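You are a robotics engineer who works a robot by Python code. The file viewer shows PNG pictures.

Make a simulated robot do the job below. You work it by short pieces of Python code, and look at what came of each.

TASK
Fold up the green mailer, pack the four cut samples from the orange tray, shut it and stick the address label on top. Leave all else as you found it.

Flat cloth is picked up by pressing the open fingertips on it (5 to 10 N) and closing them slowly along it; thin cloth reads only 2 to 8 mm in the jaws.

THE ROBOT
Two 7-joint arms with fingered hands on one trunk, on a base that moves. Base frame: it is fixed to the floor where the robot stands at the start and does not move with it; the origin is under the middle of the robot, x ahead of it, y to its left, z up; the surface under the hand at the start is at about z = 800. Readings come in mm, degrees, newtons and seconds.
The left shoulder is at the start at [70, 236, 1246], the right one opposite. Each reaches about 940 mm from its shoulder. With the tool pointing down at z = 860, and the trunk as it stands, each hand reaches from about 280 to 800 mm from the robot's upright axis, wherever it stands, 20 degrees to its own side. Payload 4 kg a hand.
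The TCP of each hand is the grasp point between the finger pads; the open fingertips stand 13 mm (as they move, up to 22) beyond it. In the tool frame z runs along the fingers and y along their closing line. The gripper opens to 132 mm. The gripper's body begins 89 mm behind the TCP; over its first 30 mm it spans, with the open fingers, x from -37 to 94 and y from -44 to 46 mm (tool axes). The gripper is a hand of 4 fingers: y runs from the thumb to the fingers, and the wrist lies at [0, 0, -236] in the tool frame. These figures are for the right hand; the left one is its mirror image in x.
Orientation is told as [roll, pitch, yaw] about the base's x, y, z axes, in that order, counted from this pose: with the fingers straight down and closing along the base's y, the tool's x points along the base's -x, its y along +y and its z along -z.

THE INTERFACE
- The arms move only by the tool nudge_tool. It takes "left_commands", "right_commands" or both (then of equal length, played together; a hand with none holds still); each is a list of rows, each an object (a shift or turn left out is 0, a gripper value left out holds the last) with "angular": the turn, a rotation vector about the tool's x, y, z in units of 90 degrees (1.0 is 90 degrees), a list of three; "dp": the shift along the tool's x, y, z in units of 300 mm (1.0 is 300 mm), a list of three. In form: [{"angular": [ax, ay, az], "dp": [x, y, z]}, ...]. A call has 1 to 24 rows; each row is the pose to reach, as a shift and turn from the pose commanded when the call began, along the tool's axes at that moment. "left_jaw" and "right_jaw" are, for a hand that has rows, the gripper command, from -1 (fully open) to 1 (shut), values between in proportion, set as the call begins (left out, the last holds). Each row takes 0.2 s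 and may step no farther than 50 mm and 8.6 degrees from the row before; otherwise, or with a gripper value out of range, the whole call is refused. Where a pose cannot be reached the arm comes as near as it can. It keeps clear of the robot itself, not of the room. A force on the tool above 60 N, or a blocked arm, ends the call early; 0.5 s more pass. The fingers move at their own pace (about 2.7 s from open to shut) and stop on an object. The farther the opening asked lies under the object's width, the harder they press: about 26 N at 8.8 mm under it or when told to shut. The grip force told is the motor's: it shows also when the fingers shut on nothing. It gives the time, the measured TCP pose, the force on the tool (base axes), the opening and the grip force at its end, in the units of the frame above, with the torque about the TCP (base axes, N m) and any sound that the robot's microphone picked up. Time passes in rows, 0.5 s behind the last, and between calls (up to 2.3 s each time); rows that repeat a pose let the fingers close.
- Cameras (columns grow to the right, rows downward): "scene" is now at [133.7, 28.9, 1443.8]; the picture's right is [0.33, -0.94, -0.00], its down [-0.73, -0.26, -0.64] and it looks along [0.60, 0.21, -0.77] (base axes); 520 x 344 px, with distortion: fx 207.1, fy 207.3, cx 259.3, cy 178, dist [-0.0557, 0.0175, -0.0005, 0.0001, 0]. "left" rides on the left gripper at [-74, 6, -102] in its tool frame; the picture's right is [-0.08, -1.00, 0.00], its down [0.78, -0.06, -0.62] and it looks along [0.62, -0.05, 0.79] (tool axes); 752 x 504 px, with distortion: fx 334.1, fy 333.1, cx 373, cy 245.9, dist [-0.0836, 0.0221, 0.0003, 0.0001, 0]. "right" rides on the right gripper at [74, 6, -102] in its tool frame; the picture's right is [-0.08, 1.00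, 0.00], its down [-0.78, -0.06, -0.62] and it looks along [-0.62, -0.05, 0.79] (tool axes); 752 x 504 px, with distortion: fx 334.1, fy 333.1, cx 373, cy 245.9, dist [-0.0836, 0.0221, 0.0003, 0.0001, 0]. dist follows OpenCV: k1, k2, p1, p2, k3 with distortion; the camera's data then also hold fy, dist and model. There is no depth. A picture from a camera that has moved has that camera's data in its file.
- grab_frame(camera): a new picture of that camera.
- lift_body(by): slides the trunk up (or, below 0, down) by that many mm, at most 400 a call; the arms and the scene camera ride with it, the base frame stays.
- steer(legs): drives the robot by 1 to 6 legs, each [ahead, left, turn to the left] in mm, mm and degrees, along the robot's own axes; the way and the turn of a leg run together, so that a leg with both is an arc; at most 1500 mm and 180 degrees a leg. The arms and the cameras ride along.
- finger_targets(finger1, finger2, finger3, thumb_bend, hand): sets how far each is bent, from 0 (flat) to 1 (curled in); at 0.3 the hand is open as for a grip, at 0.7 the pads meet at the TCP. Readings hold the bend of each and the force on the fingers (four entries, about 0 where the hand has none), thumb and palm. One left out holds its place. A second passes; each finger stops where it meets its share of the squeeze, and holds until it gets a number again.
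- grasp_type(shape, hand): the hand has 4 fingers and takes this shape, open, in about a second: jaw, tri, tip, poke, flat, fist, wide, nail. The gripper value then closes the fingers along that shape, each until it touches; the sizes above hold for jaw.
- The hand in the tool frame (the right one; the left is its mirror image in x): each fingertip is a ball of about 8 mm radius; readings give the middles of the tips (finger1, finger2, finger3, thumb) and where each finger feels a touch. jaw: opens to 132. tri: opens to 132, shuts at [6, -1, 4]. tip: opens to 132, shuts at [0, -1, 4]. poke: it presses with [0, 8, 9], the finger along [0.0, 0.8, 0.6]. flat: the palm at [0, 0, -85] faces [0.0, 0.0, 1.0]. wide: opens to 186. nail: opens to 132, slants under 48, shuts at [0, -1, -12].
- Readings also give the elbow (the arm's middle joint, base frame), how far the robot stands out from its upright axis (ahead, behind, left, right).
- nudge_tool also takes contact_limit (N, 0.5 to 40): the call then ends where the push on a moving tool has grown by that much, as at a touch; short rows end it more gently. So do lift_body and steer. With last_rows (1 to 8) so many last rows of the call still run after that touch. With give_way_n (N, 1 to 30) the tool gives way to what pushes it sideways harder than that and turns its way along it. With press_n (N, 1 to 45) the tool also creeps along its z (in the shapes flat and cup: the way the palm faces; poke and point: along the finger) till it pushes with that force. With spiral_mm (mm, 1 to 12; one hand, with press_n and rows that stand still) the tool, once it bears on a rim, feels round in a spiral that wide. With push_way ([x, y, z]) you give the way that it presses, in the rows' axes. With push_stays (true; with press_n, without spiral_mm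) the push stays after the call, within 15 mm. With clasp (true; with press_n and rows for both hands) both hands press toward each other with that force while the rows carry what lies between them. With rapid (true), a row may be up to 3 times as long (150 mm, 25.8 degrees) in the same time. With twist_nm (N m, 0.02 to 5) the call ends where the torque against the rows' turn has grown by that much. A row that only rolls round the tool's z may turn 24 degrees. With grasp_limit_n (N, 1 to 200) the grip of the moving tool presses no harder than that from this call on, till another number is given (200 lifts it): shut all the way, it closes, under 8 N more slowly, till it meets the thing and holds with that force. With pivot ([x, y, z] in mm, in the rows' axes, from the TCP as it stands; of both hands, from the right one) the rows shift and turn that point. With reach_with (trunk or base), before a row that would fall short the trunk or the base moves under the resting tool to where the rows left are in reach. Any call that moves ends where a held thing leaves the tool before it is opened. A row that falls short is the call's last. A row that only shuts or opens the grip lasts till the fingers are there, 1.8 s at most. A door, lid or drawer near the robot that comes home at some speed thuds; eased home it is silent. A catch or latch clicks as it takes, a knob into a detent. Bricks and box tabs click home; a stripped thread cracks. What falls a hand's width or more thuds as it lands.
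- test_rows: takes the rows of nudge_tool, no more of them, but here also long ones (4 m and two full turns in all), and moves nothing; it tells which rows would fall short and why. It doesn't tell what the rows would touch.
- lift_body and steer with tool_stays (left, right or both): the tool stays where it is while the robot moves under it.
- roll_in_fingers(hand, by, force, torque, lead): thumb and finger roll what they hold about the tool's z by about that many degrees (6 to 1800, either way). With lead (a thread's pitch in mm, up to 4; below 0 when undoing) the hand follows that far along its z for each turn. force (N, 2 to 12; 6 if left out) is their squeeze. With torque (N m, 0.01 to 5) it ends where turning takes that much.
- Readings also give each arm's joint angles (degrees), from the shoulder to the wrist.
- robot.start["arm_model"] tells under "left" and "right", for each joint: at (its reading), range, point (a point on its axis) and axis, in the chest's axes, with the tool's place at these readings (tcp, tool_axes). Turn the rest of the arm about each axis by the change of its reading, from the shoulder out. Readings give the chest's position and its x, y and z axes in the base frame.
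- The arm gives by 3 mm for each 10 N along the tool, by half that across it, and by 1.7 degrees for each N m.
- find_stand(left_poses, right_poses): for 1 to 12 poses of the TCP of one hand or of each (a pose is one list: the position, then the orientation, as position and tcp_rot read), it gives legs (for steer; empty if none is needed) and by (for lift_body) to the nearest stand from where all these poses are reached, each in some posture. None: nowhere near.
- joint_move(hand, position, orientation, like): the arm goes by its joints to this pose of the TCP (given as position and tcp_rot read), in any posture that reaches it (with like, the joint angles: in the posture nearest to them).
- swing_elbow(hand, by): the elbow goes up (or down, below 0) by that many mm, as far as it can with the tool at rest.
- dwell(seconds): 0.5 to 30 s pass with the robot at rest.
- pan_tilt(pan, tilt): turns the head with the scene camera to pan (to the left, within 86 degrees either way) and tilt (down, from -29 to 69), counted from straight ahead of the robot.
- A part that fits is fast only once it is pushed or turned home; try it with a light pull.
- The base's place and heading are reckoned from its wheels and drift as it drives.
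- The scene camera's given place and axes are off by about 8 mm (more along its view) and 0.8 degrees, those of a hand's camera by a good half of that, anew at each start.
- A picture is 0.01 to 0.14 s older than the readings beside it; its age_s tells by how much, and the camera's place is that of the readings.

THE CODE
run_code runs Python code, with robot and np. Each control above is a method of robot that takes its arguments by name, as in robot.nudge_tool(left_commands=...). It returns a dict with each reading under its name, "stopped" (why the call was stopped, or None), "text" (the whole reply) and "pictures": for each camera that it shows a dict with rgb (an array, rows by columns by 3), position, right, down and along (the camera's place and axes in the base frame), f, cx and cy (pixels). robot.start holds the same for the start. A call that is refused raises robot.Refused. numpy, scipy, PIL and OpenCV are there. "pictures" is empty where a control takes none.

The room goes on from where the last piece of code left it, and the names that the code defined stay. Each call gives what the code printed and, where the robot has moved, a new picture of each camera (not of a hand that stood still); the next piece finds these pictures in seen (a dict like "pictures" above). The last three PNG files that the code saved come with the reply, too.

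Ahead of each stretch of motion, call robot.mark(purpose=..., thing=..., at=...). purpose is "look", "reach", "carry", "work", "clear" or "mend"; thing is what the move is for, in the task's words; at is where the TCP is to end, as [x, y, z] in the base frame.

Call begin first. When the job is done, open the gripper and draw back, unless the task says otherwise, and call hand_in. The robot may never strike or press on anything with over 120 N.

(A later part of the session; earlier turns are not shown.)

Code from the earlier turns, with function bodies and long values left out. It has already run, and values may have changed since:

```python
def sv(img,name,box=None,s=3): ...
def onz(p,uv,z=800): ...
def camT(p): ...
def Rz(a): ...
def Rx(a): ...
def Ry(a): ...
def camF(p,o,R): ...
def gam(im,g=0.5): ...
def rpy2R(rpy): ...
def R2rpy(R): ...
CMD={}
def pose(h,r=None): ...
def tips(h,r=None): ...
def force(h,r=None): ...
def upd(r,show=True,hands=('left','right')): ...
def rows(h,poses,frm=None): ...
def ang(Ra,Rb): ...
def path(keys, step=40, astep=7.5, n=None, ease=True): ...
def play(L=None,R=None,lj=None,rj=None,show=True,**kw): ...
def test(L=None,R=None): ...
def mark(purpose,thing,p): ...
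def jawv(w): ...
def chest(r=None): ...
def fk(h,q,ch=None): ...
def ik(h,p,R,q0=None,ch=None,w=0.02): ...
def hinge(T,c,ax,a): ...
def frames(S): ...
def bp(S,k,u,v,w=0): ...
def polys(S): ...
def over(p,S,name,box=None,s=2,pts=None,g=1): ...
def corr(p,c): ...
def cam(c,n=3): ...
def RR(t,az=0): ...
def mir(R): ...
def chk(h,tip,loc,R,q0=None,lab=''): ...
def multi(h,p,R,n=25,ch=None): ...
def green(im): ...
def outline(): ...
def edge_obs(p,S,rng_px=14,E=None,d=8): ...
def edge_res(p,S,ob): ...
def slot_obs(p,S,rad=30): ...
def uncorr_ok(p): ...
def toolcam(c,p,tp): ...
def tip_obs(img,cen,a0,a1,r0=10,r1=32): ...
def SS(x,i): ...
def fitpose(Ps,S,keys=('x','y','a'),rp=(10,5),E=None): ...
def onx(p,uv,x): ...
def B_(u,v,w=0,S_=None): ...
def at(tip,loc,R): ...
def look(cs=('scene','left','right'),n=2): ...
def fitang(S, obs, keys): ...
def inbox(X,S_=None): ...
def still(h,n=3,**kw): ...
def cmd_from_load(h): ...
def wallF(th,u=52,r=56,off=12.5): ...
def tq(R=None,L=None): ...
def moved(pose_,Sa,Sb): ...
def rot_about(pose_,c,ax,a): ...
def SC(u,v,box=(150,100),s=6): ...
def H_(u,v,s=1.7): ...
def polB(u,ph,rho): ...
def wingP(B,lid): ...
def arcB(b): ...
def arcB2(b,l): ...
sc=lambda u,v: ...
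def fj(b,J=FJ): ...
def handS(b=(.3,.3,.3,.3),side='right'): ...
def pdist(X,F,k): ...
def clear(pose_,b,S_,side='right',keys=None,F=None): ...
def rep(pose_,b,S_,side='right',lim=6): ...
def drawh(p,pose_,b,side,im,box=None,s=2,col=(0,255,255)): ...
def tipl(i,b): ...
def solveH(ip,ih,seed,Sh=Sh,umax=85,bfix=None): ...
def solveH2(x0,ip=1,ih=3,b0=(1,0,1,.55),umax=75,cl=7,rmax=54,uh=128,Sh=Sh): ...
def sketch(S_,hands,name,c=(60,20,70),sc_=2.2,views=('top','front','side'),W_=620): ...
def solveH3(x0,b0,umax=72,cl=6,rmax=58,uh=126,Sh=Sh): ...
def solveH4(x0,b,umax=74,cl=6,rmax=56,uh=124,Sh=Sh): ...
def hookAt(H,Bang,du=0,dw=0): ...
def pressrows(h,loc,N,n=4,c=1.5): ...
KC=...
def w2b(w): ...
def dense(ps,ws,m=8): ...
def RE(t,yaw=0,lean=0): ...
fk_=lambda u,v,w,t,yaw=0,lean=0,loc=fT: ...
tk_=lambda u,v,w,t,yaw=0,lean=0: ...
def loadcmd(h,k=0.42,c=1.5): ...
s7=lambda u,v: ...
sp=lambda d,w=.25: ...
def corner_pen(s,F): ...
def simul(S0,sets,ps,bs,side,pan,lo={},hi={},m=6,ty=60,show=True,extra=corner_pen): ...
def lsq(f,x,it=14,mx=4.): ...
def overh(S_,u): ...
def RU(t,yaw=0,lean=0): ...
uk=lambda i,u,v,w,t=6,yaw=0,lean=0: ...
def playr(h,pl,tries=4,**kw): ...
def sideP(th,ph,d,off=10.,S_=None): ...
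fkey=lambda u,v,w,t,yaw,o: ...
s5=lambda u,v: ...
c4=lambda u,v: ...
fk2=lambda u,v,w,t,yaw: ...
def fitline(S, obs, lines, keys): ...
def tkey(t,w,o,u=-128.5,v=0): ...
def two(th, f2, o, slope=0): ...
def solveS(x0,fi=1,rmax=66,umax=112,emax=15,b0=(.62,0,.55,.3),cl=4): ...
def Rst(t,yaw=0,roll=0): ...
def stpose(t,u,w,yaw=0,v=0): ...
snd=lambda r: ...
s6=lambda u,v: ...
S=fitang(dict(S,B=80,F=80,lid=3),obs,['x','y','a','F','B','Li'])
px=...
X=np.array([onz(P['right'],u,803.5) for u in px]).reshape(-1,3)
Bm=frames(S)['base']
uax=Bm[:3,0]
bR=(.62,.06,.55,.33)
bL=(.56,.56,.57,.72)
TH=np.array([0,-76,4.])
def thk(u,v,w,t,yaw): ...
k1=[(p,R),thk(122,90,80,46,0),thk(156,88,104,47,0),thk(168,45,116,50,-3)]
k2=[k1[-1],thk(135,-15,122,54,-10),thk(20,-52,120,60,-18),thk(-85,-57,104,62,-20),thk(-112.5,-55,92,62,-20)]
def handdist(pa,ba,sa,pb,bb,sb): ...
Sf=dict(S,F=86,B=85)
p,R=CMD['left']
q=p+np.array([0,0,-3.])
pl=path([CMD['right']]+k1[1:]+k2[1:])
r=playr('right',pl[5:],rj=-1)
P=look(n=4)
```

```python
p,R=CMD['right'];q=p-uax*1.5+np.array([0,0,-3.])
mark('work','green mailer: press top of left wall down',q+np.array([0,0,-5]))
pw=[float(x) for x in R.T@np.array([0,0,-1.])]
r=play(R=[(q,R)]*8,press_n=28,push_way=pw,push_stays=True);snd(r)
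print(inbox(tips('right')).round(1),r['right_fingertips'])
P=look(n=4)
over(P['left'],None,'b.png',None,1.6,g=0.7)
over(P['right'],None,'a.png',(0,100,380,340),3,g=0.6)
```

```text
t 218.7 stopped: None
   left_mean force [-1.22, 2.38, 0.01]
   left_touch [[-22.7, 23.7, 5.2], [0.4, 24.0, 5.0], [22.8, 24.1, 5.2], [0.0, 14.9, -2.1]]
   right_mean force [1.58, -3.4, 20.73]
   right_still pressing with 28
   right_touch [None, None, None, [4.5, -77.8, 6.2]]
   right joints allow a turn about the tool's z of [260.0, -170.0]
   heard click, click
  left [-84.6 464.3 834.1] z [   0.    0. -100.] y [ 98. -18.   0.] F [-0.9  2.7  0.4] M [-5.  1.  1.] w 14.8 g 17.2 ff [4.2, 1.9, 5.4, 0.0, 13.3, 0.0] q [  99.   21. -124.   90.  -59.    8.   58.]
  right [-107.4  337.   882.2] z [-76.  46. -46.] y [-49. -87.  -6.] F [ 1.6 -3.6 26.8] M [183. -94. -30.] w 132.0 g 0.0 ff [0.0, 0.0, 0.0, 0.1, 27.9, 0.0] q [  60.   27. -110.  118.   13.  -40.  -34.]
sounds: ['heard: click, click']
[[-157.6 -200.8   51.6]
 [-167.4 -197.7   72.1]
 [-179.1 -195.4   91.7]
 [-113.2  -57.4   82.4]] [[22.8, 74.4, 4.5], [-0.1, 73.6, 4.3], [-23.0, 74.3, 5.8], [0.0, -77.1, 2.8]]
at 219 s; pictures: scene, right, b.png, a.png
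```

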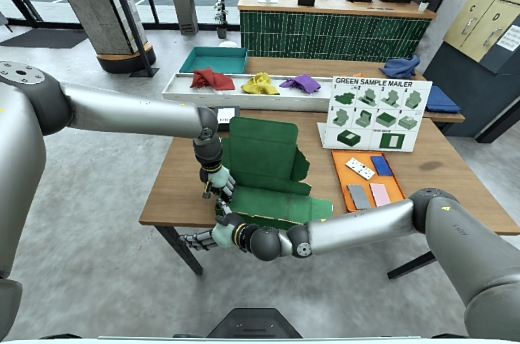

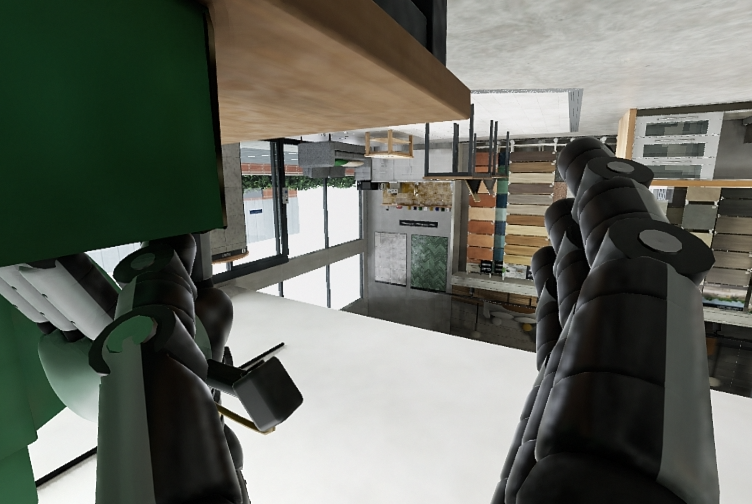

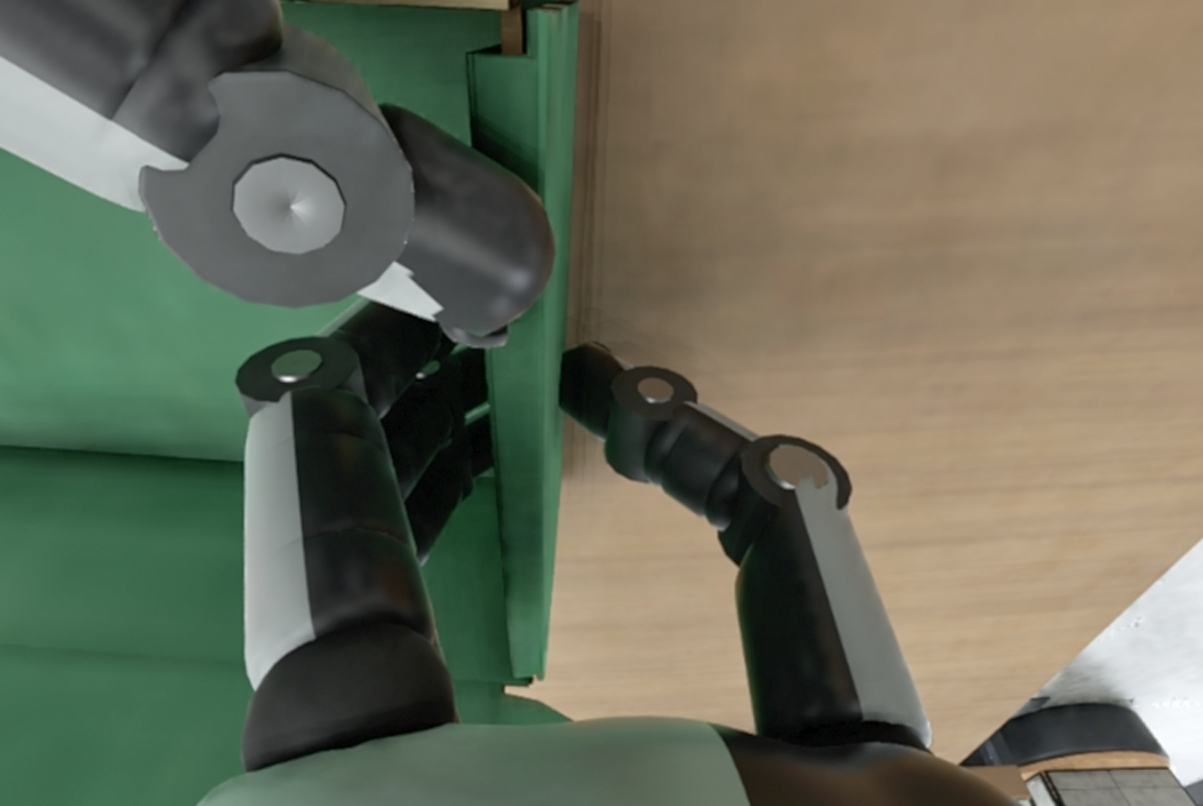

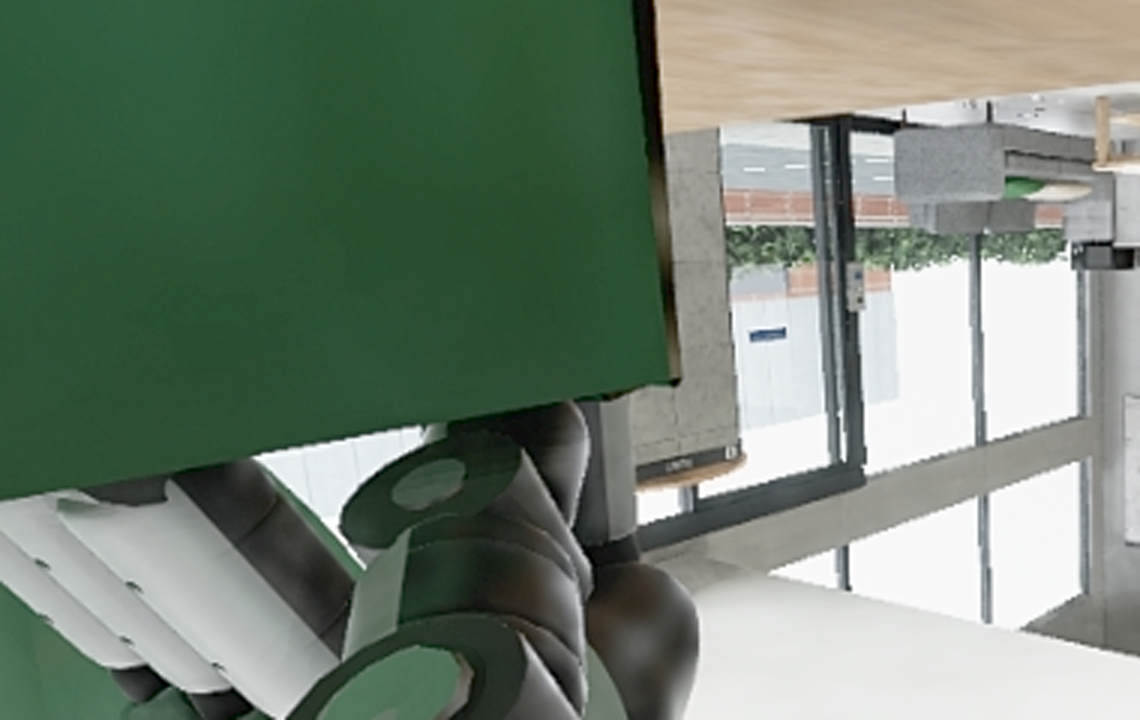

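```python
S.update(Ls=88,Li=92,F=85,B=85,eFL=90,eBL=90)
print(overh(S,250))
sv(seen['scene'],'a.png',(170,100,400,260),5)
```

```text
20.28174731098403
at 219 s; pictures: a.png
```

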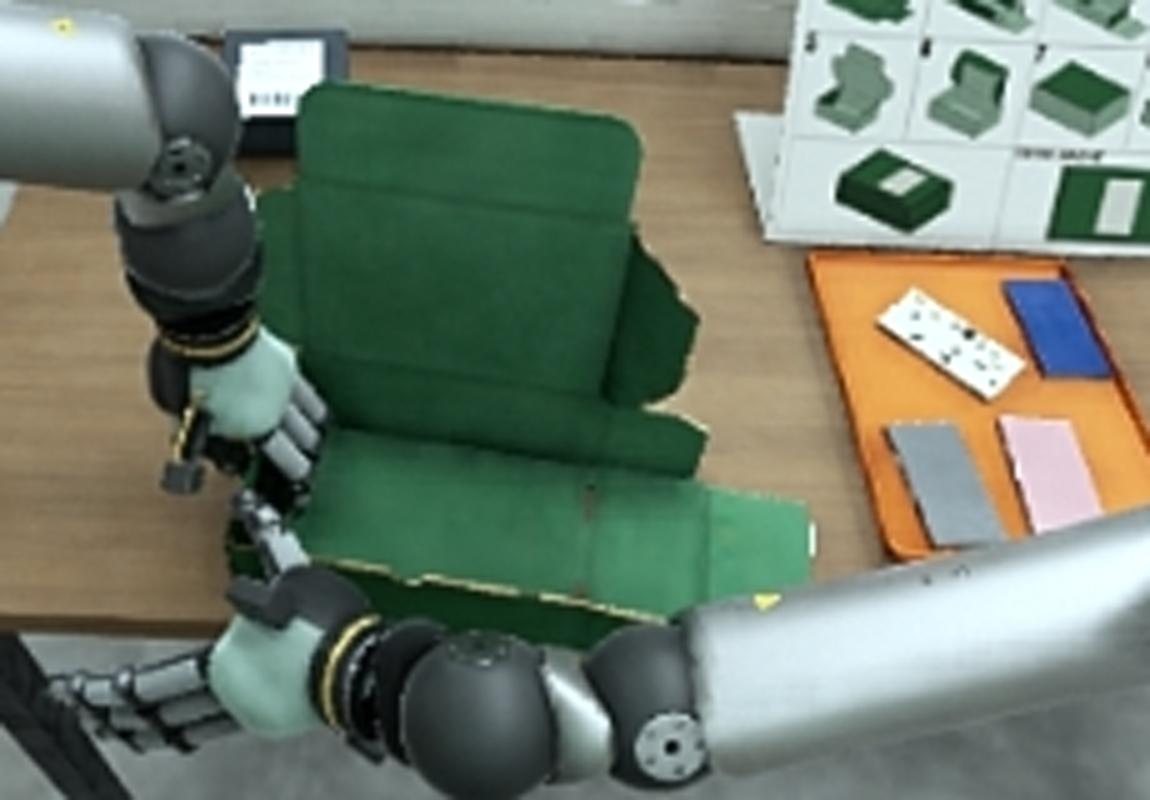

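```python
P=look(n=4)
over(P['scene'],S,'a.png',(190,110,360,250),7)
print(KC)
F2=lambda o:np.r_[0,fj(w2b(o))[3]]
def ek(u,v,w,t,yaw,o=132): return at(B_(u,v,w),F2(o),Bm[:3,:3]@Rst(t,yaw))
ks=[ek(172,-104,50,42,-17),ek(172,-76,45,42,-16),ek(172,-52,44,42,-14),ek(167,-50,44,42,0),ek(160,-44,42,45,2,76),ek(120,-44,41,48,2,76),ek(80,-44,40,50,2,76)]
bs=[.3,.3,.3,.3,w2b(76),w2b(76),w2b(76)]
out=simul(dict(S),{'eFR':0,'eBR':0,'wR':52,'F':66,'B':54,'lid':3},ks,bs,'right',['eFR','eBR','wR','F','B','lid'],lo={'F':85,'B':85},hi={'F':90,'B':91,'eFR':170,'eBR':170},extra=None)
for k in ks: print(inbox(k[0]+k[1]@TH).round())
```

```text
{'F': 0.16, 'B': 0.16, 'lid': 0.19, 'tuck': 0.18, 'wR': 0.125, 'wL': 0.125, 'R': 0.137, 'Rs': 0.137, 'Ri': 0.13, 'L': 0.137, 'Ls': 0.137, 'Li': 0.13, 'eFL': 0.055, 'eBL': 0.055, 'eFR': 0.055, 'eBR': 0.055}
0 [196.  -6.  49.] {'eFR': 31, 'eBR': 0, 'wR': 52, 'F': 85, 'B': 84, 'lid': 3} | eFR/f3T -0, eFR/f3d 1
1 [193.  19.  48.] {'eFR': 53, 'eBR': 0, 'wR': 52, 'F': 85, 'B': 84, 'lid': 3} | eFR/f3T -0
2 [170.  24.  48.] {'eFR': 56, 'eBR': 1, 'wR': 52, 'F': 85, 'B': 84, 'lid': 3} | eBR/thd 1, eFR/f3T -0
3 [162.   2.  46.] {'eFR': 66, 'eBR': 49, 'wR': 52, 'F': 85, 'B': 85, 'lid': 3} | eBR/thT -0, eFR/f3T -0
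4 [122.   2.  44.] {'eFR': 121, 'eBR': 107, 'wR': 52, 'F': 84, 'B': 84, 'lid': 3} | eBR/thT -1, eFR/f3T -0
5 [82.  2. 43.] {'eFR': 152, 'eBR': 153, 'wR': 51, 'F': 84, 'B': 84, 'lid': -4} | eBR/thT -0, eBR/thd -0, eFR/f3T -0, eFR/f3d 0, wR/body -0
set {'eFR': 92, 'eBR': 93, 'wR': 52, 'F': 66, 'B': 54, 'lid': 3}
[216.  39.  51.]
[214.  68.  46.]
[209.  93.  45.]
[168. 100.  45.]
[156.  78.  43.]
[116.  78.  42.]
[77. 78. 41.]
at 219 s; pictures: a.png
```

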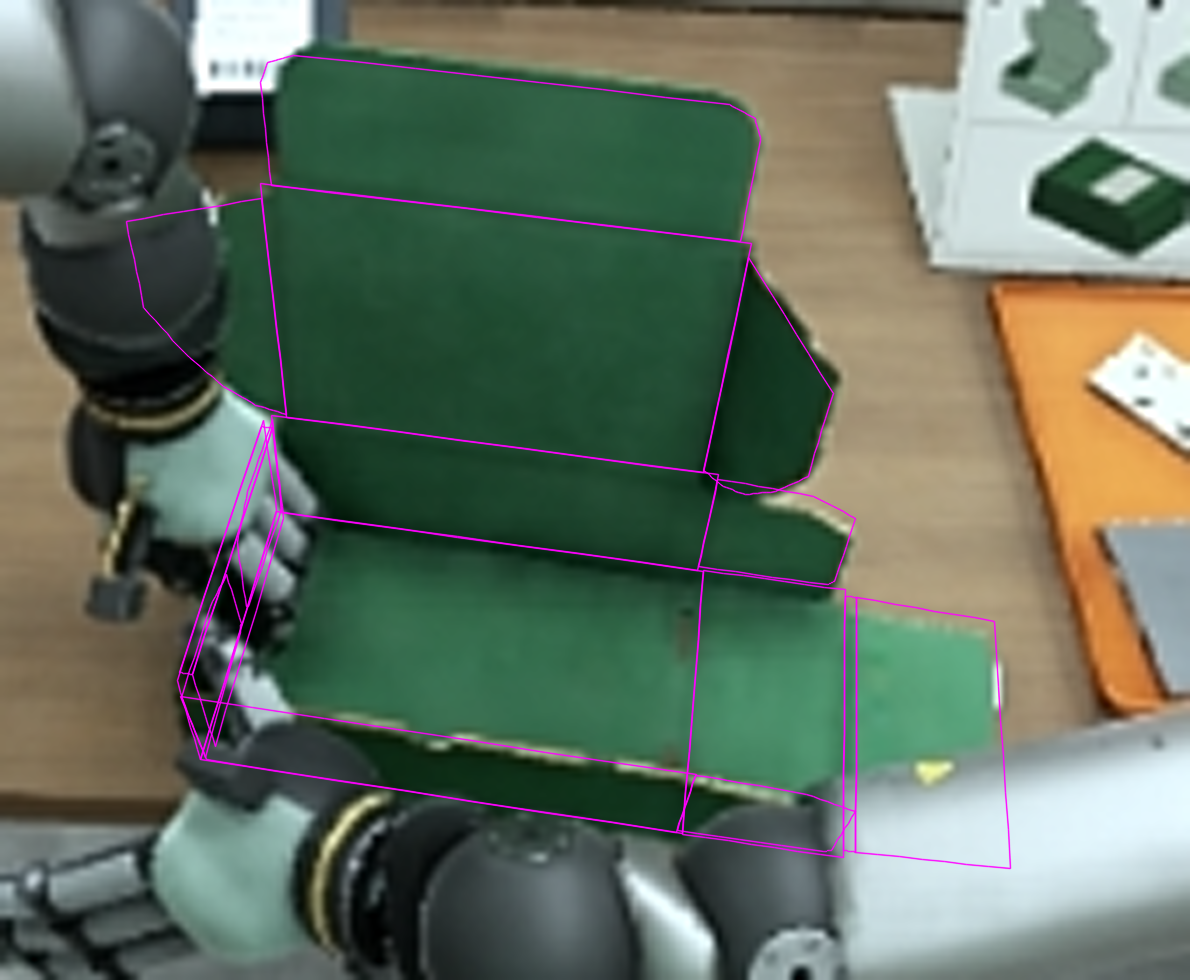

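```python
S.update(a=-10.0,y=442.5);Bm=frames(S)['base'];uax=Bm[:3,0];vax=Bm[:3,1]
print(inbox(tips('left')).round(1))
CMD['right']=loadcmd('right')
p,R=CMD['right'];print(inbox(p+R@TH))
keys=[(p,R),thk(-105,-60,100,61,-20),thk(-55,-62,114,59,-20),thk(90,-48,114,52,-18),thk(192,-12,96,44,-17),ek(174,-114,58,42,-17)]
pl=path(keys)
for i,q in enumerate(pl): print(i,inbox(q[0]+q[1]@TH).round(),rep(q,(.3,)*4,S,lim=8),handdist(q,(.3,)*4,'right',pose('left'),bL,'left')[0])
print(tq(R=pl))
mark('reach','green mailer: right ears',pl[-1][0])
r=playr('right',pl);snd(r)
print(pose('right')[0]-CMD['right'][0],ang(pose('right')[1],CMD['right'][1]))
P=look(n=3)
over(P['right'],S,'a.png',None,1.6,g=0.7)
over(P['left'],S,'b.png',None,1.6,g=0.7)
```

```text
[[-104.9  -24.9   25.9]
 [-104.8   -1.4   25.7]
 [-106.1   20.3   25.6]
 [-126.9   -1.9   32.4]]
[-117.9  -56.2   71.8]
0 [-107.  -60.   99.]  14
1 [-78. -62. 111.]  22
2 [-40. -61. 114.]  47
3 [ -1. -59. 114.]  78
4 [ 40. -55. 114.]  114
5 [ 82. -49. 114.]  153
6 [123. -40. 112.]  189
7 [163. -26. 105.]  218
8 [192. -12.  96.]  233
9 [209.   7.  80.]  238
10 [218.  29.  59.]  237
every row is in reach
t 222.1 stopped: None
   left_touch [[-22.8, 25.1, 5.4], [0.2, 24.2, 4.5], [23.3, 24.9, 5.1], [0.4, 15.4, -2.1]]
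   right joints allow a turn about the tool's z of [200.0, -150.0]
  left [-82.7 464.1 836. ] z [   1.   -0. -100.] y [ 98. -19.   1.] F [ 0.1  0.1 -0.2] M [ 1. -6. -6.] w 14.3 g 17.5 ff [4.2, 2.2, 5.3, 0.0, 11.5, 0.1] q [  99.   22. -124.   91.  -60.    8.   58.]
  right [240.3 365.  858.2] z [-59.  30. -75.] y [-45. -89.   0.] F [-0.4  0.6  1. ] M [ 3. -0.  0.] w 131.9 g 0.0 ff [0.0, 0.1, 0.0, 0.0, 0.1, 0.0] q [  80.   75. -112.  124.  -25.   -3.  -26.]
sounds: []
[ 3.2  0.6 -7. ] 0.6244616716802567
at 222 s; pictures: scene, right, a.png, b.png
```

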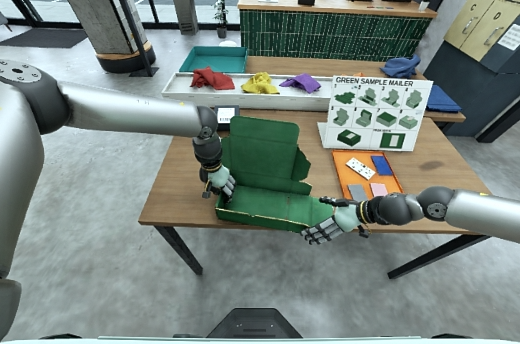

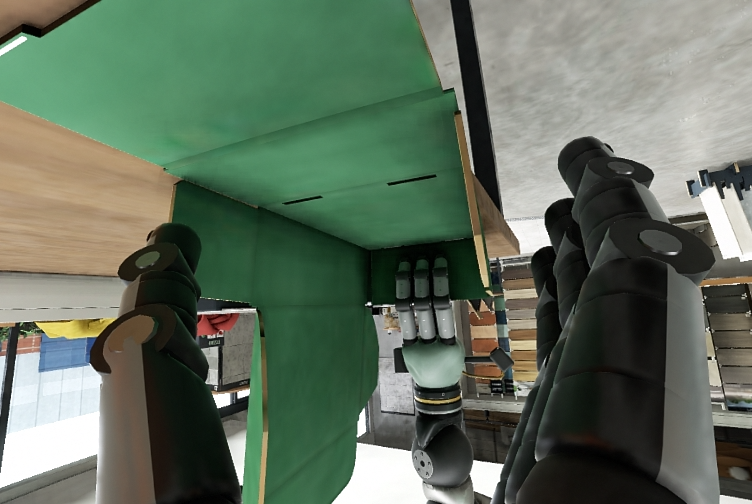

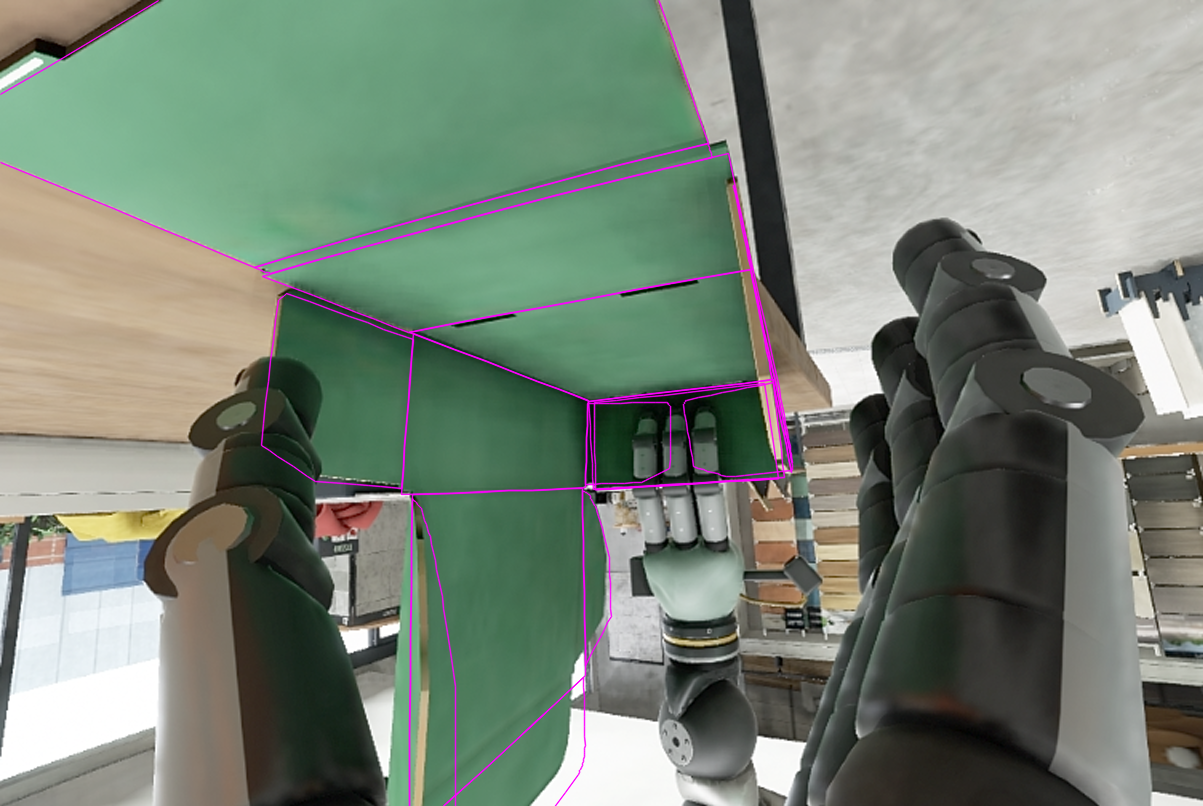

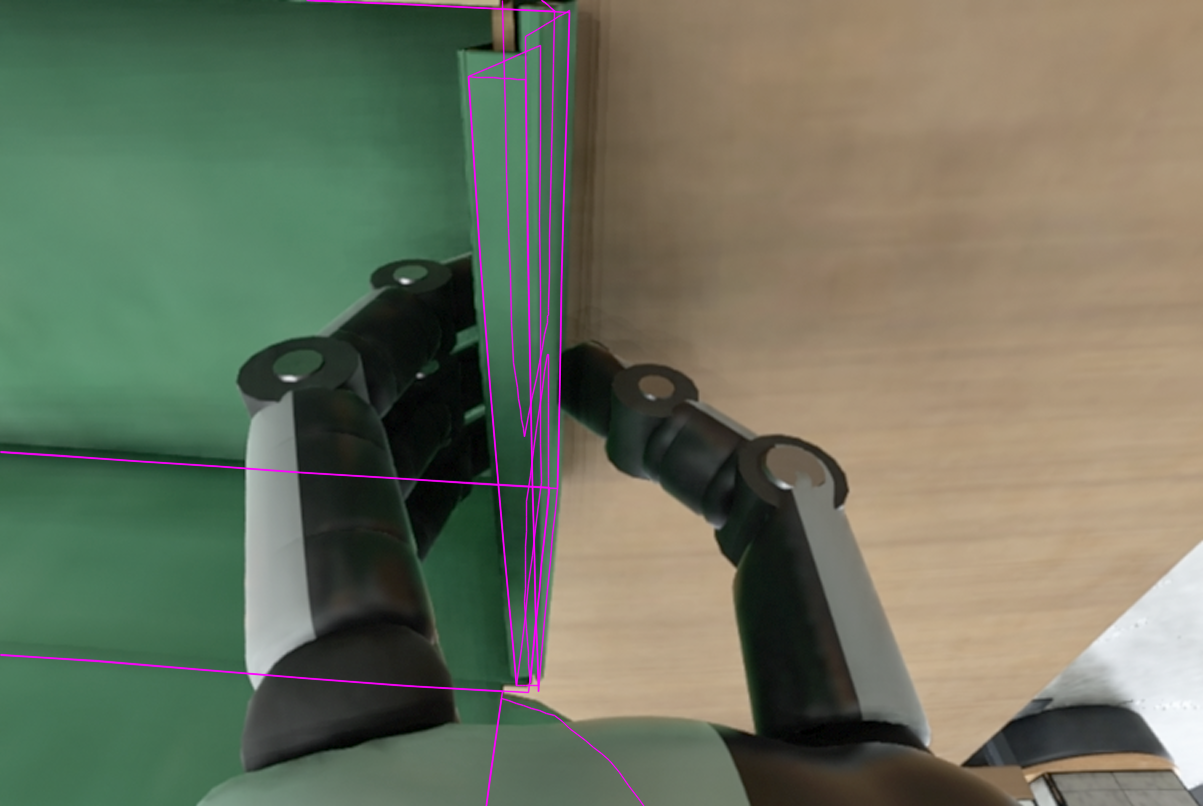

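```python
CMD['right']=pose('right')
ks=[ek(173,-80,45,42,-17),ek(172,-52,44,42,-14),ek(167,-49,44,42,0),ek(160,-44,42,45,2,76),ek(110,-44,41,48,2,76),ek(84,-44,40,50,2,76)]
p1=path([CMD['right']]+ks[:3],step=22,astep=5)
p2=path([ks[2],ks[3]],n=6,ease=False)+path([ks[3],ks[4]],n=3,ease=False)
p3=path([ks[4],ks[5]],n=4,ease=False)
print(tq(R=p1+p2+p3),len(p1))
mark('work','green mailer: fold right ears in',ks[5][0])
r=playr('right',p1)
P1=cam('right',1)
r=playr('right',p2,rj=jawv(76))
r=playr('right',p3,contact_limit=6);snd(r)
print(inbox(tips('right')).round(1))
P=look(n=3)
over(P1,S,'a.png',None,1.2,g=0.7)
over(P['right'],None,'b.png',None,1.6,g=0.7)
over(P['scene'],None,'c.png',(190,110,360,250),6)
```

```text
every row is in reach 6
t 223.8 stopped: None
   left_touch [[-23.8, 27.6, 4.8], [-0.8, 23.5, 5.5], [22.3, 20.9, 5.0], [1.0, 14.5, -0.8]]
   right_touch [None, None, [-25.3, 65.6, 1.7], None]
   right joints allow a turn about the tool's z of [210.0, -140.0]
  left [-82.9 464.  835.8] z [   1.    0. -100.] y [ 98. -18.   1.] F [-1.9  0.9 -0.6] M [ 0. -4. 22.] w 14.3 g 16.8 ff [7.4, 1.9, 3.2, 0.0, 13.3, 0.2] q [  99.   22. -124.   91.  -59.    8.   58.]
  right [221.4 435.7 852.9] z [-66.  11. -74.] y [-17. -99.   0.] F [ 0.3 -0.9  0.1] M [0. 1. 5.] w 131.5 g 0.0 ff [0.0, 0.0, 1.0, 0.0, 0.0, 0.0] q [  83.   60. -110.  103.  -32.   17.  -36.]
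t 226.2 stopped: None
   left_touch [[-24.1, 26.9, 5.5], [-0.7, 23.9, 4.5], [21.7, 20.8, 3.8], [0.3, 14.3, -0.5]]
   right_touch [[22.8, 54.3, 5.9], None, None, None]
   right joints allow a turn about the tool's z of [220.0, -150.0]
  left [-84.4 465.8 835.2] z [   1.    0. -100.] y [ 98. -18.   1.] F [-0.7  0.3 -0.9] M [-2. -5. 20.] w 14.4 g 16.2 ff [7.6, 1.7, 2.9, 0.0, 13.3, 0.0] q [  99.   22. -124.   91.  -59.    8.   58.]
  right [161.2 422.8 851.2] z [-73.  10. -67.] y [-14. -99.   1.] F [ 1.  -1.2  0.3] M [-4. -1.  5.] w 111.3 g 11.7 ff [2.2, 0.1, 0.0, 0.0, 0.1, 0.0] q [  78.   56. -108.  104.  -26.   16.  -35.]
t 227.8 stopped: None
   left_touch [[-24.1, 28.8, 5.4], [-1.7, 24.1, 5.7], [22.1, 18.9, 4.3], [1.2, 14.0, -1.0]]
   right_touch [None, [-1.3, 39.5, 5.1], [-24.3, 41.6, 6.2], None]
   right joints allow a turn about the tool's z of [220.0, -150.0]
  left [-82.9 466.4 836.4] z [   1.    0. -100.] y [ 98. -18.   1.] F [-1.3  2.8 -0.2] M [ 1. -9. 40.] w 14.7 g 16.8 ff [10.5, 1.7, 1.6, 0.0, 14.9, 0.1] q [  99.   22. -123.   91.  -60.    8.   59.]
  right [135.2 428.6 848.9] z [-76.  10. -65.] y [-14. -99.   0.] F [ 2.2 -3.5  0. ] M [ 8.  4. 11.] w 75.5 g 0.1 ff [0.1, 0.7, 2.3, 0.1, 0.1, 0.1] q [  78.   53. -110.  103.  -22.   15.  -33.]
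sounds: []
[[100.7 -44.3  24.9]
 [ 84.4 -45.7  42.6]
 [ 69.7 -47.2  59.5]
 [ 82.7  47.7  42.6]]
at 228 s; pictures: scene, right, a.png, b.png, c.png
```

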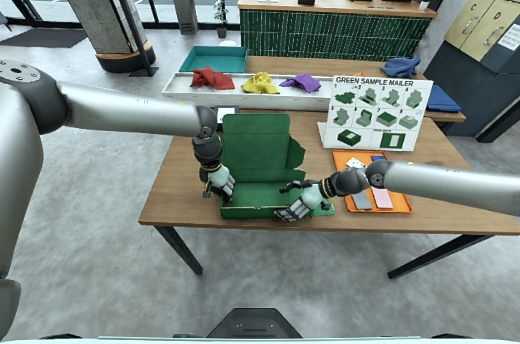

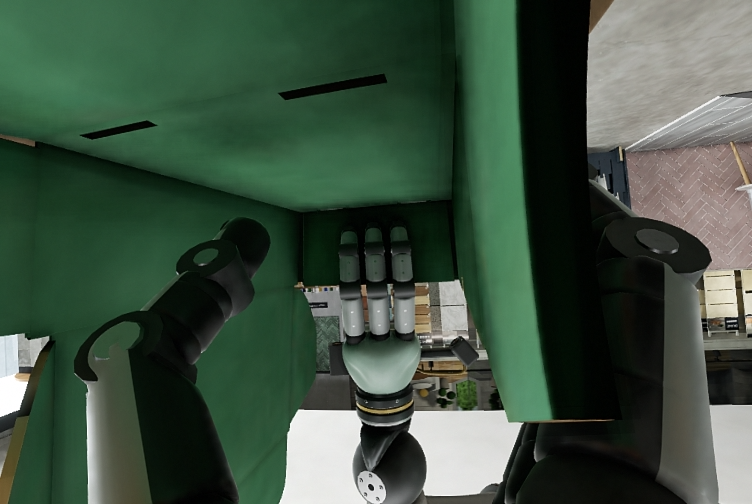

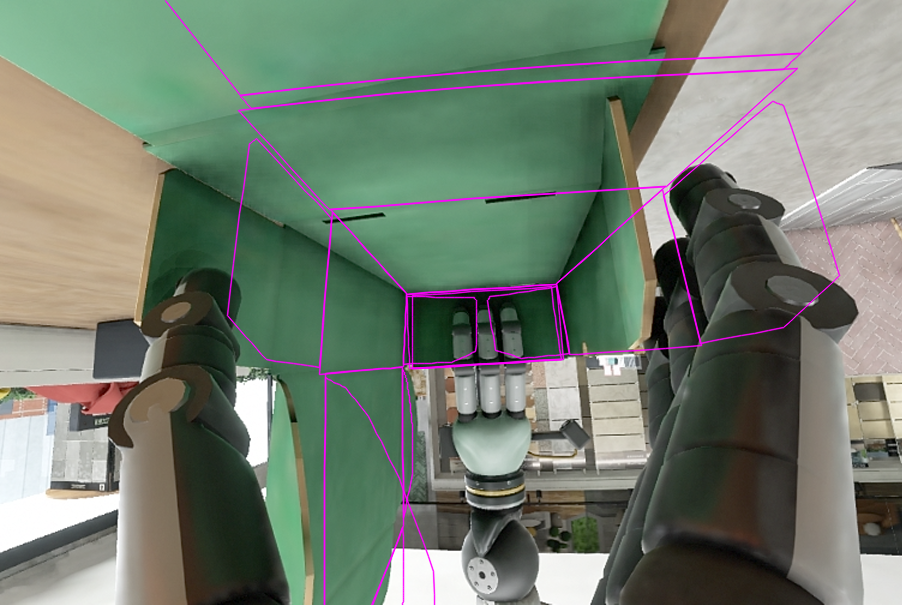

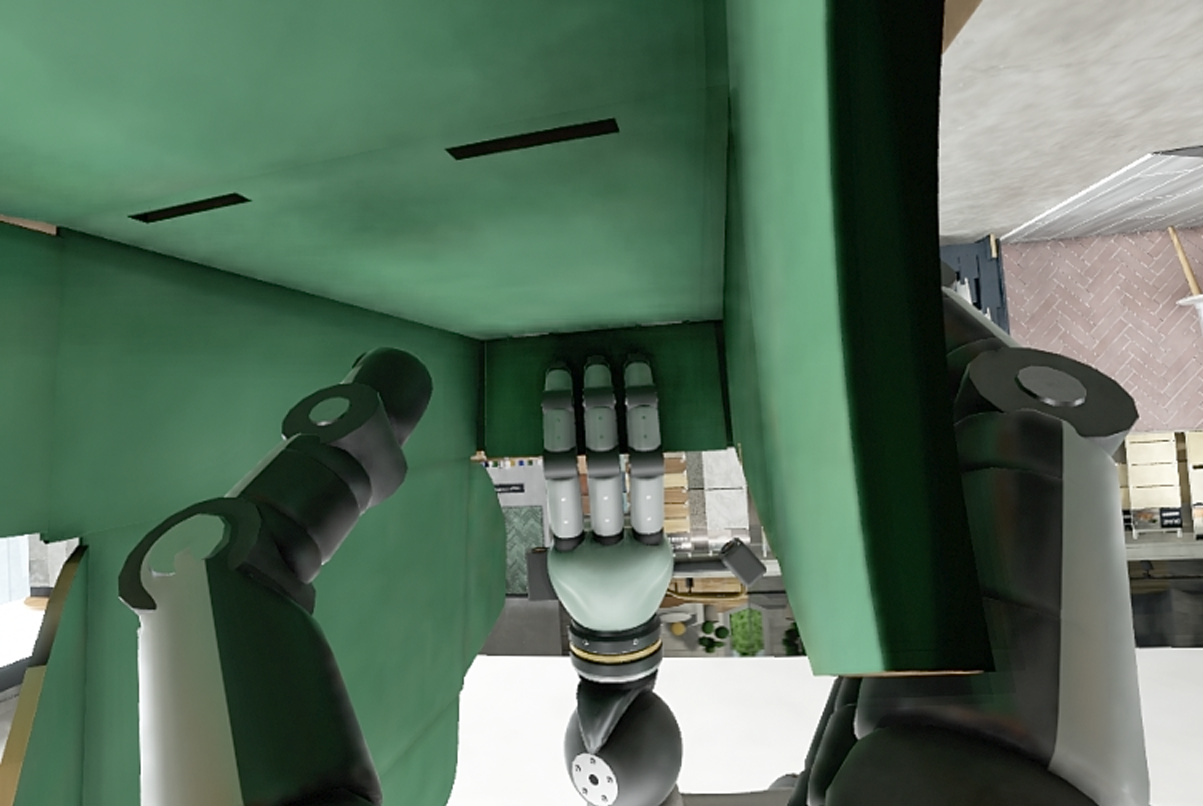

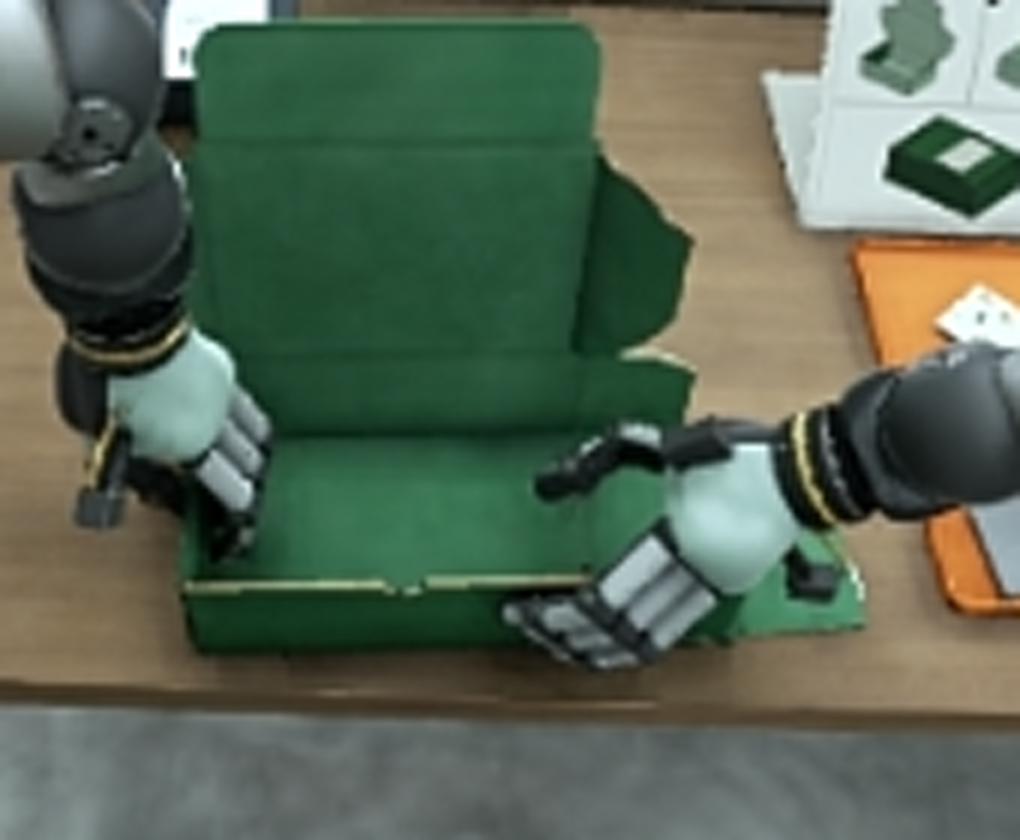

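```python
def fitpx(S,obs,keys=('x','y','a')):
    return fitang(S,obs,list(keys))
H6=lambda u,v:np.array([u,v])/1.6-0.19
pr=P['right']
obs=[(pr,'base',(114.5,57),H6(128,216)),(pr,'base',(109.7,25),H6(250,201)),(pr,'base',(114.5,-25),H6(446,150)),(pr,'base',(109.7,-57),H6(619,132)),(pr,'base',(-112,76),H6(484,339)),(pr,'base',(-112,-76),H6(722,320))]
S3=fitpx(dict(S,a=3,y=470),obs)
print(inbox(tips('right'),S3).round())
WF=np.array([0,0,-10.])
def wk(u,v,w,t,yaw=0,z=-10): return at(B_(u,v,w),[0,0,z],Bm[:3,:3]@Rst(t,yaw))
p,R=pose('right')
keys=[(p,R),(p-vax*28+uax*14+[0,0,5],R),(p-vax*48+uax*40+[0,0,30],R),wk(160,-25,92,40,0),wk(178,0,88,34,0)]
pl=path(keys,step=25)
for i,q in enumerate(pl): print(i,inbox(q[0]).round(),rep(q,(.467,)*4,S,lim=8))
print(rep(pl[-1],(0,)*4,S,lim=12),'|',rep(pl[-1],(0,)*4,dict(S,a=-6,y=450),lim=12))
print(tq(R=pl))
```

```text
{'x': 49.9, 'y': 469.4, 'a': 2.5} [ 2.1  1.   3.5 -0.5 -0.7 -2.5 -2.5 -3.1 -3.8 -0.5 -1.5 -4.1]
[[ 87. -92.  25.]
 [ 70. -90.  43.]
 [ 56. -88.  59.]
 [ 89.   2.  43.]]
0 [ 96. -17.  48.] F/f1d 5, F/f2d 4, F/f2m 3, F/f3d 5, F/f3m 6, eFR/f1d 3, eFR/f1m 2, eFR/f2d 6, eFR/f2m 3, wR/body 7
1 [108. -35.  56.] F/f1T -5, F/f1d -1, F/f2T -8, F/f2d -10, F/f2m 3, F/f3T -7, F/f3d -8, F/f3m 6, eFR/f1T -9, eFR/f1d -10, eFR/f1m -9, eFR/f1p -4, eFR/f2T 1, eFR/f2d -10, eFR/f2m -9, eFR/f3d 4, eFR/f3m 7
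2 [125. -47.  74.] F/f2T 2, F/f2d 6, eFR/f1T -0, eFR/f1d 0, eFR/f1m 3, eFR/f2T -1, eFR/f2d 0
3 [145. -34.  83.] eFR/f1T -5, eFR/f1d -8, eFR/f2T 0, eFR/f2d 4
4 [161. -16.  84.] 
5 [172.  -0.  80.] 
 | 
every row is in reach
at 228 s; pictures: scene
```

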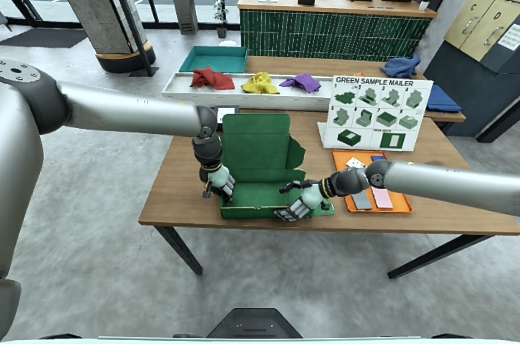

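```python
keys=[(p,R),(p-vax*16+uax*12+[0,0,3],R),(p-vax*30+uax*45+[0,0,16],R),wk(172,-30,84,42,0),wk(186,-16,99,37,0),wk(186,0,92,34,0)]
pl=path(keys,step=22)
for i,q in enumerate(pl): print(i,inbox(q[0]).round(),rep(q,(max(.3,.467-.03*(i+1)),)*4,S,lim=6))
mark('mend','green mailer: right ears, new approach',pl[-1][0])
r=playr('right',pl,rj=-1)
r=robot.grasp_type(shape='wide',hand='right');upd(r)
print(r['right_fingertips'],inbox(tips('right')).round(1))
P=look(n=3)
over(P['right'],S,'b.png',None,1.6,g=0.7)
```

```text
0 [ 97. -12.  48.] eFR/f1d 6, eFR/f1m 6, wR/body 3
1 [112. -22.  53.] F/f1T -0, F/f1d 4, F/f2T -5, F/f2d -6, F/f3T -4, F/f3d -5, F/f3m 5, eFR/f1T -6, eFR/f1d -7, eFR/f1m -6, eFR/f1p 4, eFR/f2T -2, eFR/f2d -6, eFR/f2m -5, eFR/f3d 1, eFR/f3m 6
2 [132. -29.  61.] F/f2T 6, F/f3T -4, F/f3d -0, eFR/f1T -2, eFR/f1d -6, eFR/f1m -9, eFR/f2T -3, eFR/f2d -6, eFR/f2m -2, eFR/f3T -3, eFR/f3d -1
3 [153. -31.  70.] eFR/f1T 4, eFR/f1d 0, eFR/f1m 5, eFR/f2T 3, eFR/f2d 1
4 [171. -28.  81.] eFR/f1T 6
5 [180. -15.  91.] 
6 [180.   0.  84.] eFR/f1T 6
t 229.8 stopped: None
   left_touch [[-22.9, 25.5, 3.9], [-0.2, 23.8, 5.8], [22.7, 22.4, 3.8], [0.3, 14.9, -2.2]]
   right joints allow a turn about the tool's z of [200.0, -150.0]
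  left [-82.4 463.5 836.7] z [   1.    0. -100.] y [ 98. -19.   1.] F [-0.6  0.3 -0.5] M [ 5. -4.  7.] w 14.8 g 16.7 ff [6.0, 1.9, 3.8, 0.0, 11.8, 0.0] q [  99.   22. -124.   91.  -59.    8.   58.]
  right [227.6 407.7 889.2] z [-55.  10. -83.] y [-18. -98.   0.] F [ 0.2  0.2 -0.7] M [-1. -2.  1.] w 132.0 g 0.1 ff [0.0, 0.1, 0.0, 0.1, 0.0, 0.1] q [  90.   62. -109.  112.  -43.   10.  -30.]
t 230.8 stopped: None
   left_touch [[-23.3, 26.6, 3.9], [-0.3, 24.8, 5.7], [23.6, 22.7, 4.0], [-0.1, 15.4, -2.6]]
  left [-82.6 463.9 836.5] z [   1.    0. -100.] y [ 98. -19.   1.] F [-0.3  0.6  0.1] M [ 3. -8.  5.] w 14.9 g 17.2 ff [5.6, 2.2, 3.8, 0.0, 11.7, 0.0] q [  99.   22. -124.   91.  -59.    8.   58.]
  right [227.2 408.  889.1] z [-55.  10. -83.] y [-18. -98.   0.] F [-0.2 -0.5  0.1] M [-1.  2.  0.] w 185.2 g 0.1 ff [0.0, 0.0, 0.0, 0.0, 0.1, 0.1] q [  90.   62. -109.  112.  -43.   10.  -30.]
[[22.8, 102.0, -12.3], [-0.1, 101.8, -11.9], [-22.6, 101.5, -12.4], [0.2, -101.8, -14.6]] [[ 206.4 -105.2   83.2]
 [ 187.2 -104.8   95.7]
 [ 168.8 -104.3  108.7]
 [ 190.9   98.8   97.4]]
at 231 s; pictures: scene, right, b.png
```

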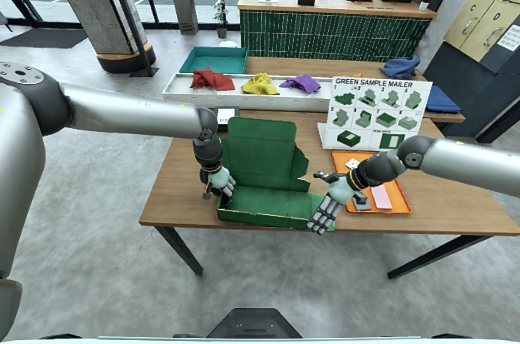

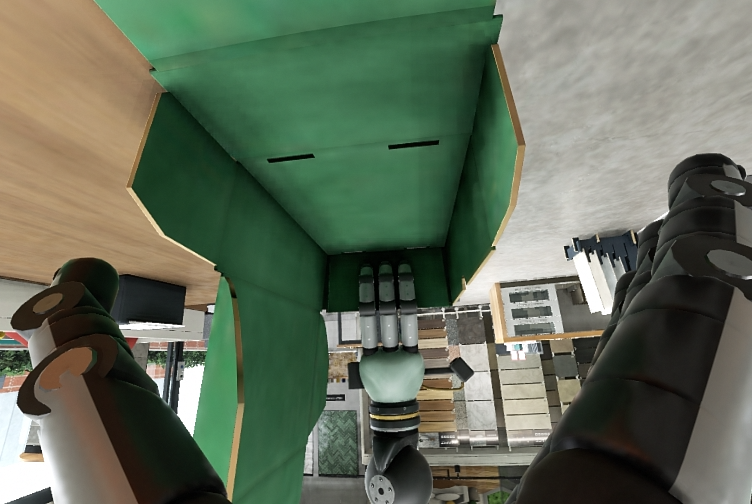

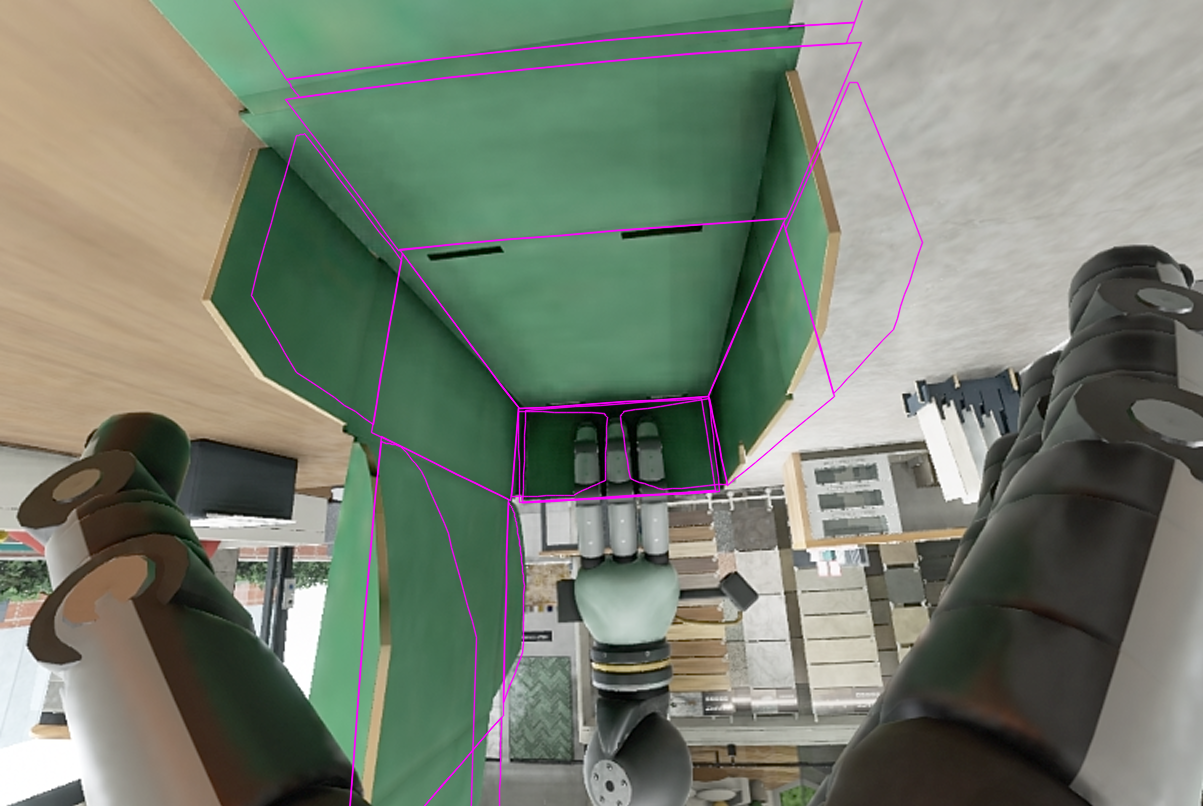

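```python
pr=P['right']
obs=[(pr,'base',(114.5,57),H6(427,254)),(pr,'base',(109.7,25),H6(503,252)),(pr,'base',(114.5,-25),H6(621,233)),(pr,'base',(109.7,-57),H6(702,231)),(pr,'base',(-112,76),H6(524,408)),(pr,'base',(-112,-76),H6(708,396)),(pr,'base',(196,78),H6(243,113)),(pr,'base',(196,-78),H6(803,26))]
S=fitpx(dict(S,a=-7,y=450),obs)
def setB():
    global Bm,uax,vax
    Bm=frames(S)['base'];uax=Bm[:3,0];vax=Bm[:3,1]
setB();print(overh(S,250))
S.update(lid=-2)
over(pr,S,'b.png',None,1.6,g=0.7)
def w2bw(o): return float(np.interp(o,[0,50,100,132,186],[.7,.54,.4,.3,0.01]))
def wk2(u,v,w,t,yaw,o):
    b=w2bw(o);return at(B_(u,v,w),[0,-1,fj(b)[3][1]],Bm[:3,:3]@Rst(t,yaw))
print(inbox(pose('right')[0]))
ks=[pose('right'),wk2(172,0,66,34,2,186),wk2(168,0,54,36,4,150),wk2(164,1,46,40,4,110),wk2(158,2,43,44,4,76),wk2(120,2,41,48,3,76),wk2(84,2,40,50,3,76)]
bs=[w2bw(o) for o in (186,186,150,110,76,76,76)]
out=simul(dict(S),{'eFR':0,'eBR':0,'wR':52,'F':66,'B':54,'lid':-2},ks,bs,'right',['eFR','eBR','wR','F','B','lid'],lo={'F':85,'B':85},hi={'F':90,'B':91,'eFR':170,'eBR':170},extra=None)
```

```text
{'x': 51.1, 'y': 447.3, 'a': -6.8} [-0.4  1.3  0.5  0.6  0.8 -0.4  0.3 -0.2 -1.8 -0.7  0.7 -3.  -1.8  1.5  1.3  0.6]
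9.235652503656013
[179.5 -18.1  85.6]
0 [165.  -1.  56.] {'eFR': 0, 'eBR': 0, 'wR': 52, 'F': 85, 'B': 84, 'lid': -2} | 
1 [168.  -1.  53.] {'eFR': 17, 'eBR': 18, 'wR': 52, 'F': 85, 'B': 85, 'lid': -2} | eBR/thd 0, eFR/f3d 0
2 [167.   0.  50.] {'eFR': 44, 'eBR': 34, 'wR': 52, 'F': 85, 'B': 85, 'lid': -2} | eBR/thT -0, eFR/f3T -0
3 [162.   1.  47.] {'eFR': 64, 'eBR': 51, 'wR': 52, 'F': 85, 'B': 85, 'lid': -2} | eBR/thT -0, eFR/f3T -0
4 [124.   1.  44.] {'eFR': 119, 'eBR': 105, 'wR': 52, 'F': 84, 'B': 84, 'lid': -2} | eBR/thT -0, eFR/f3T -0
5 [88.  1. 43.] {'eFR': 150, 'eBR': 149, 'wR': 51, 'F': 84, 'B': 84, 'lid': -3} | eBR/thT -0, eBR/thd -0, eFR/f3T -0, eFR/f3d 0, wR/body 0
set {'eFR': 90, 'eBR': 89, 'wR': 52, 'F': 66, 'B': 54, 'lid': -2}
at 231 s; pictures: b.png
```

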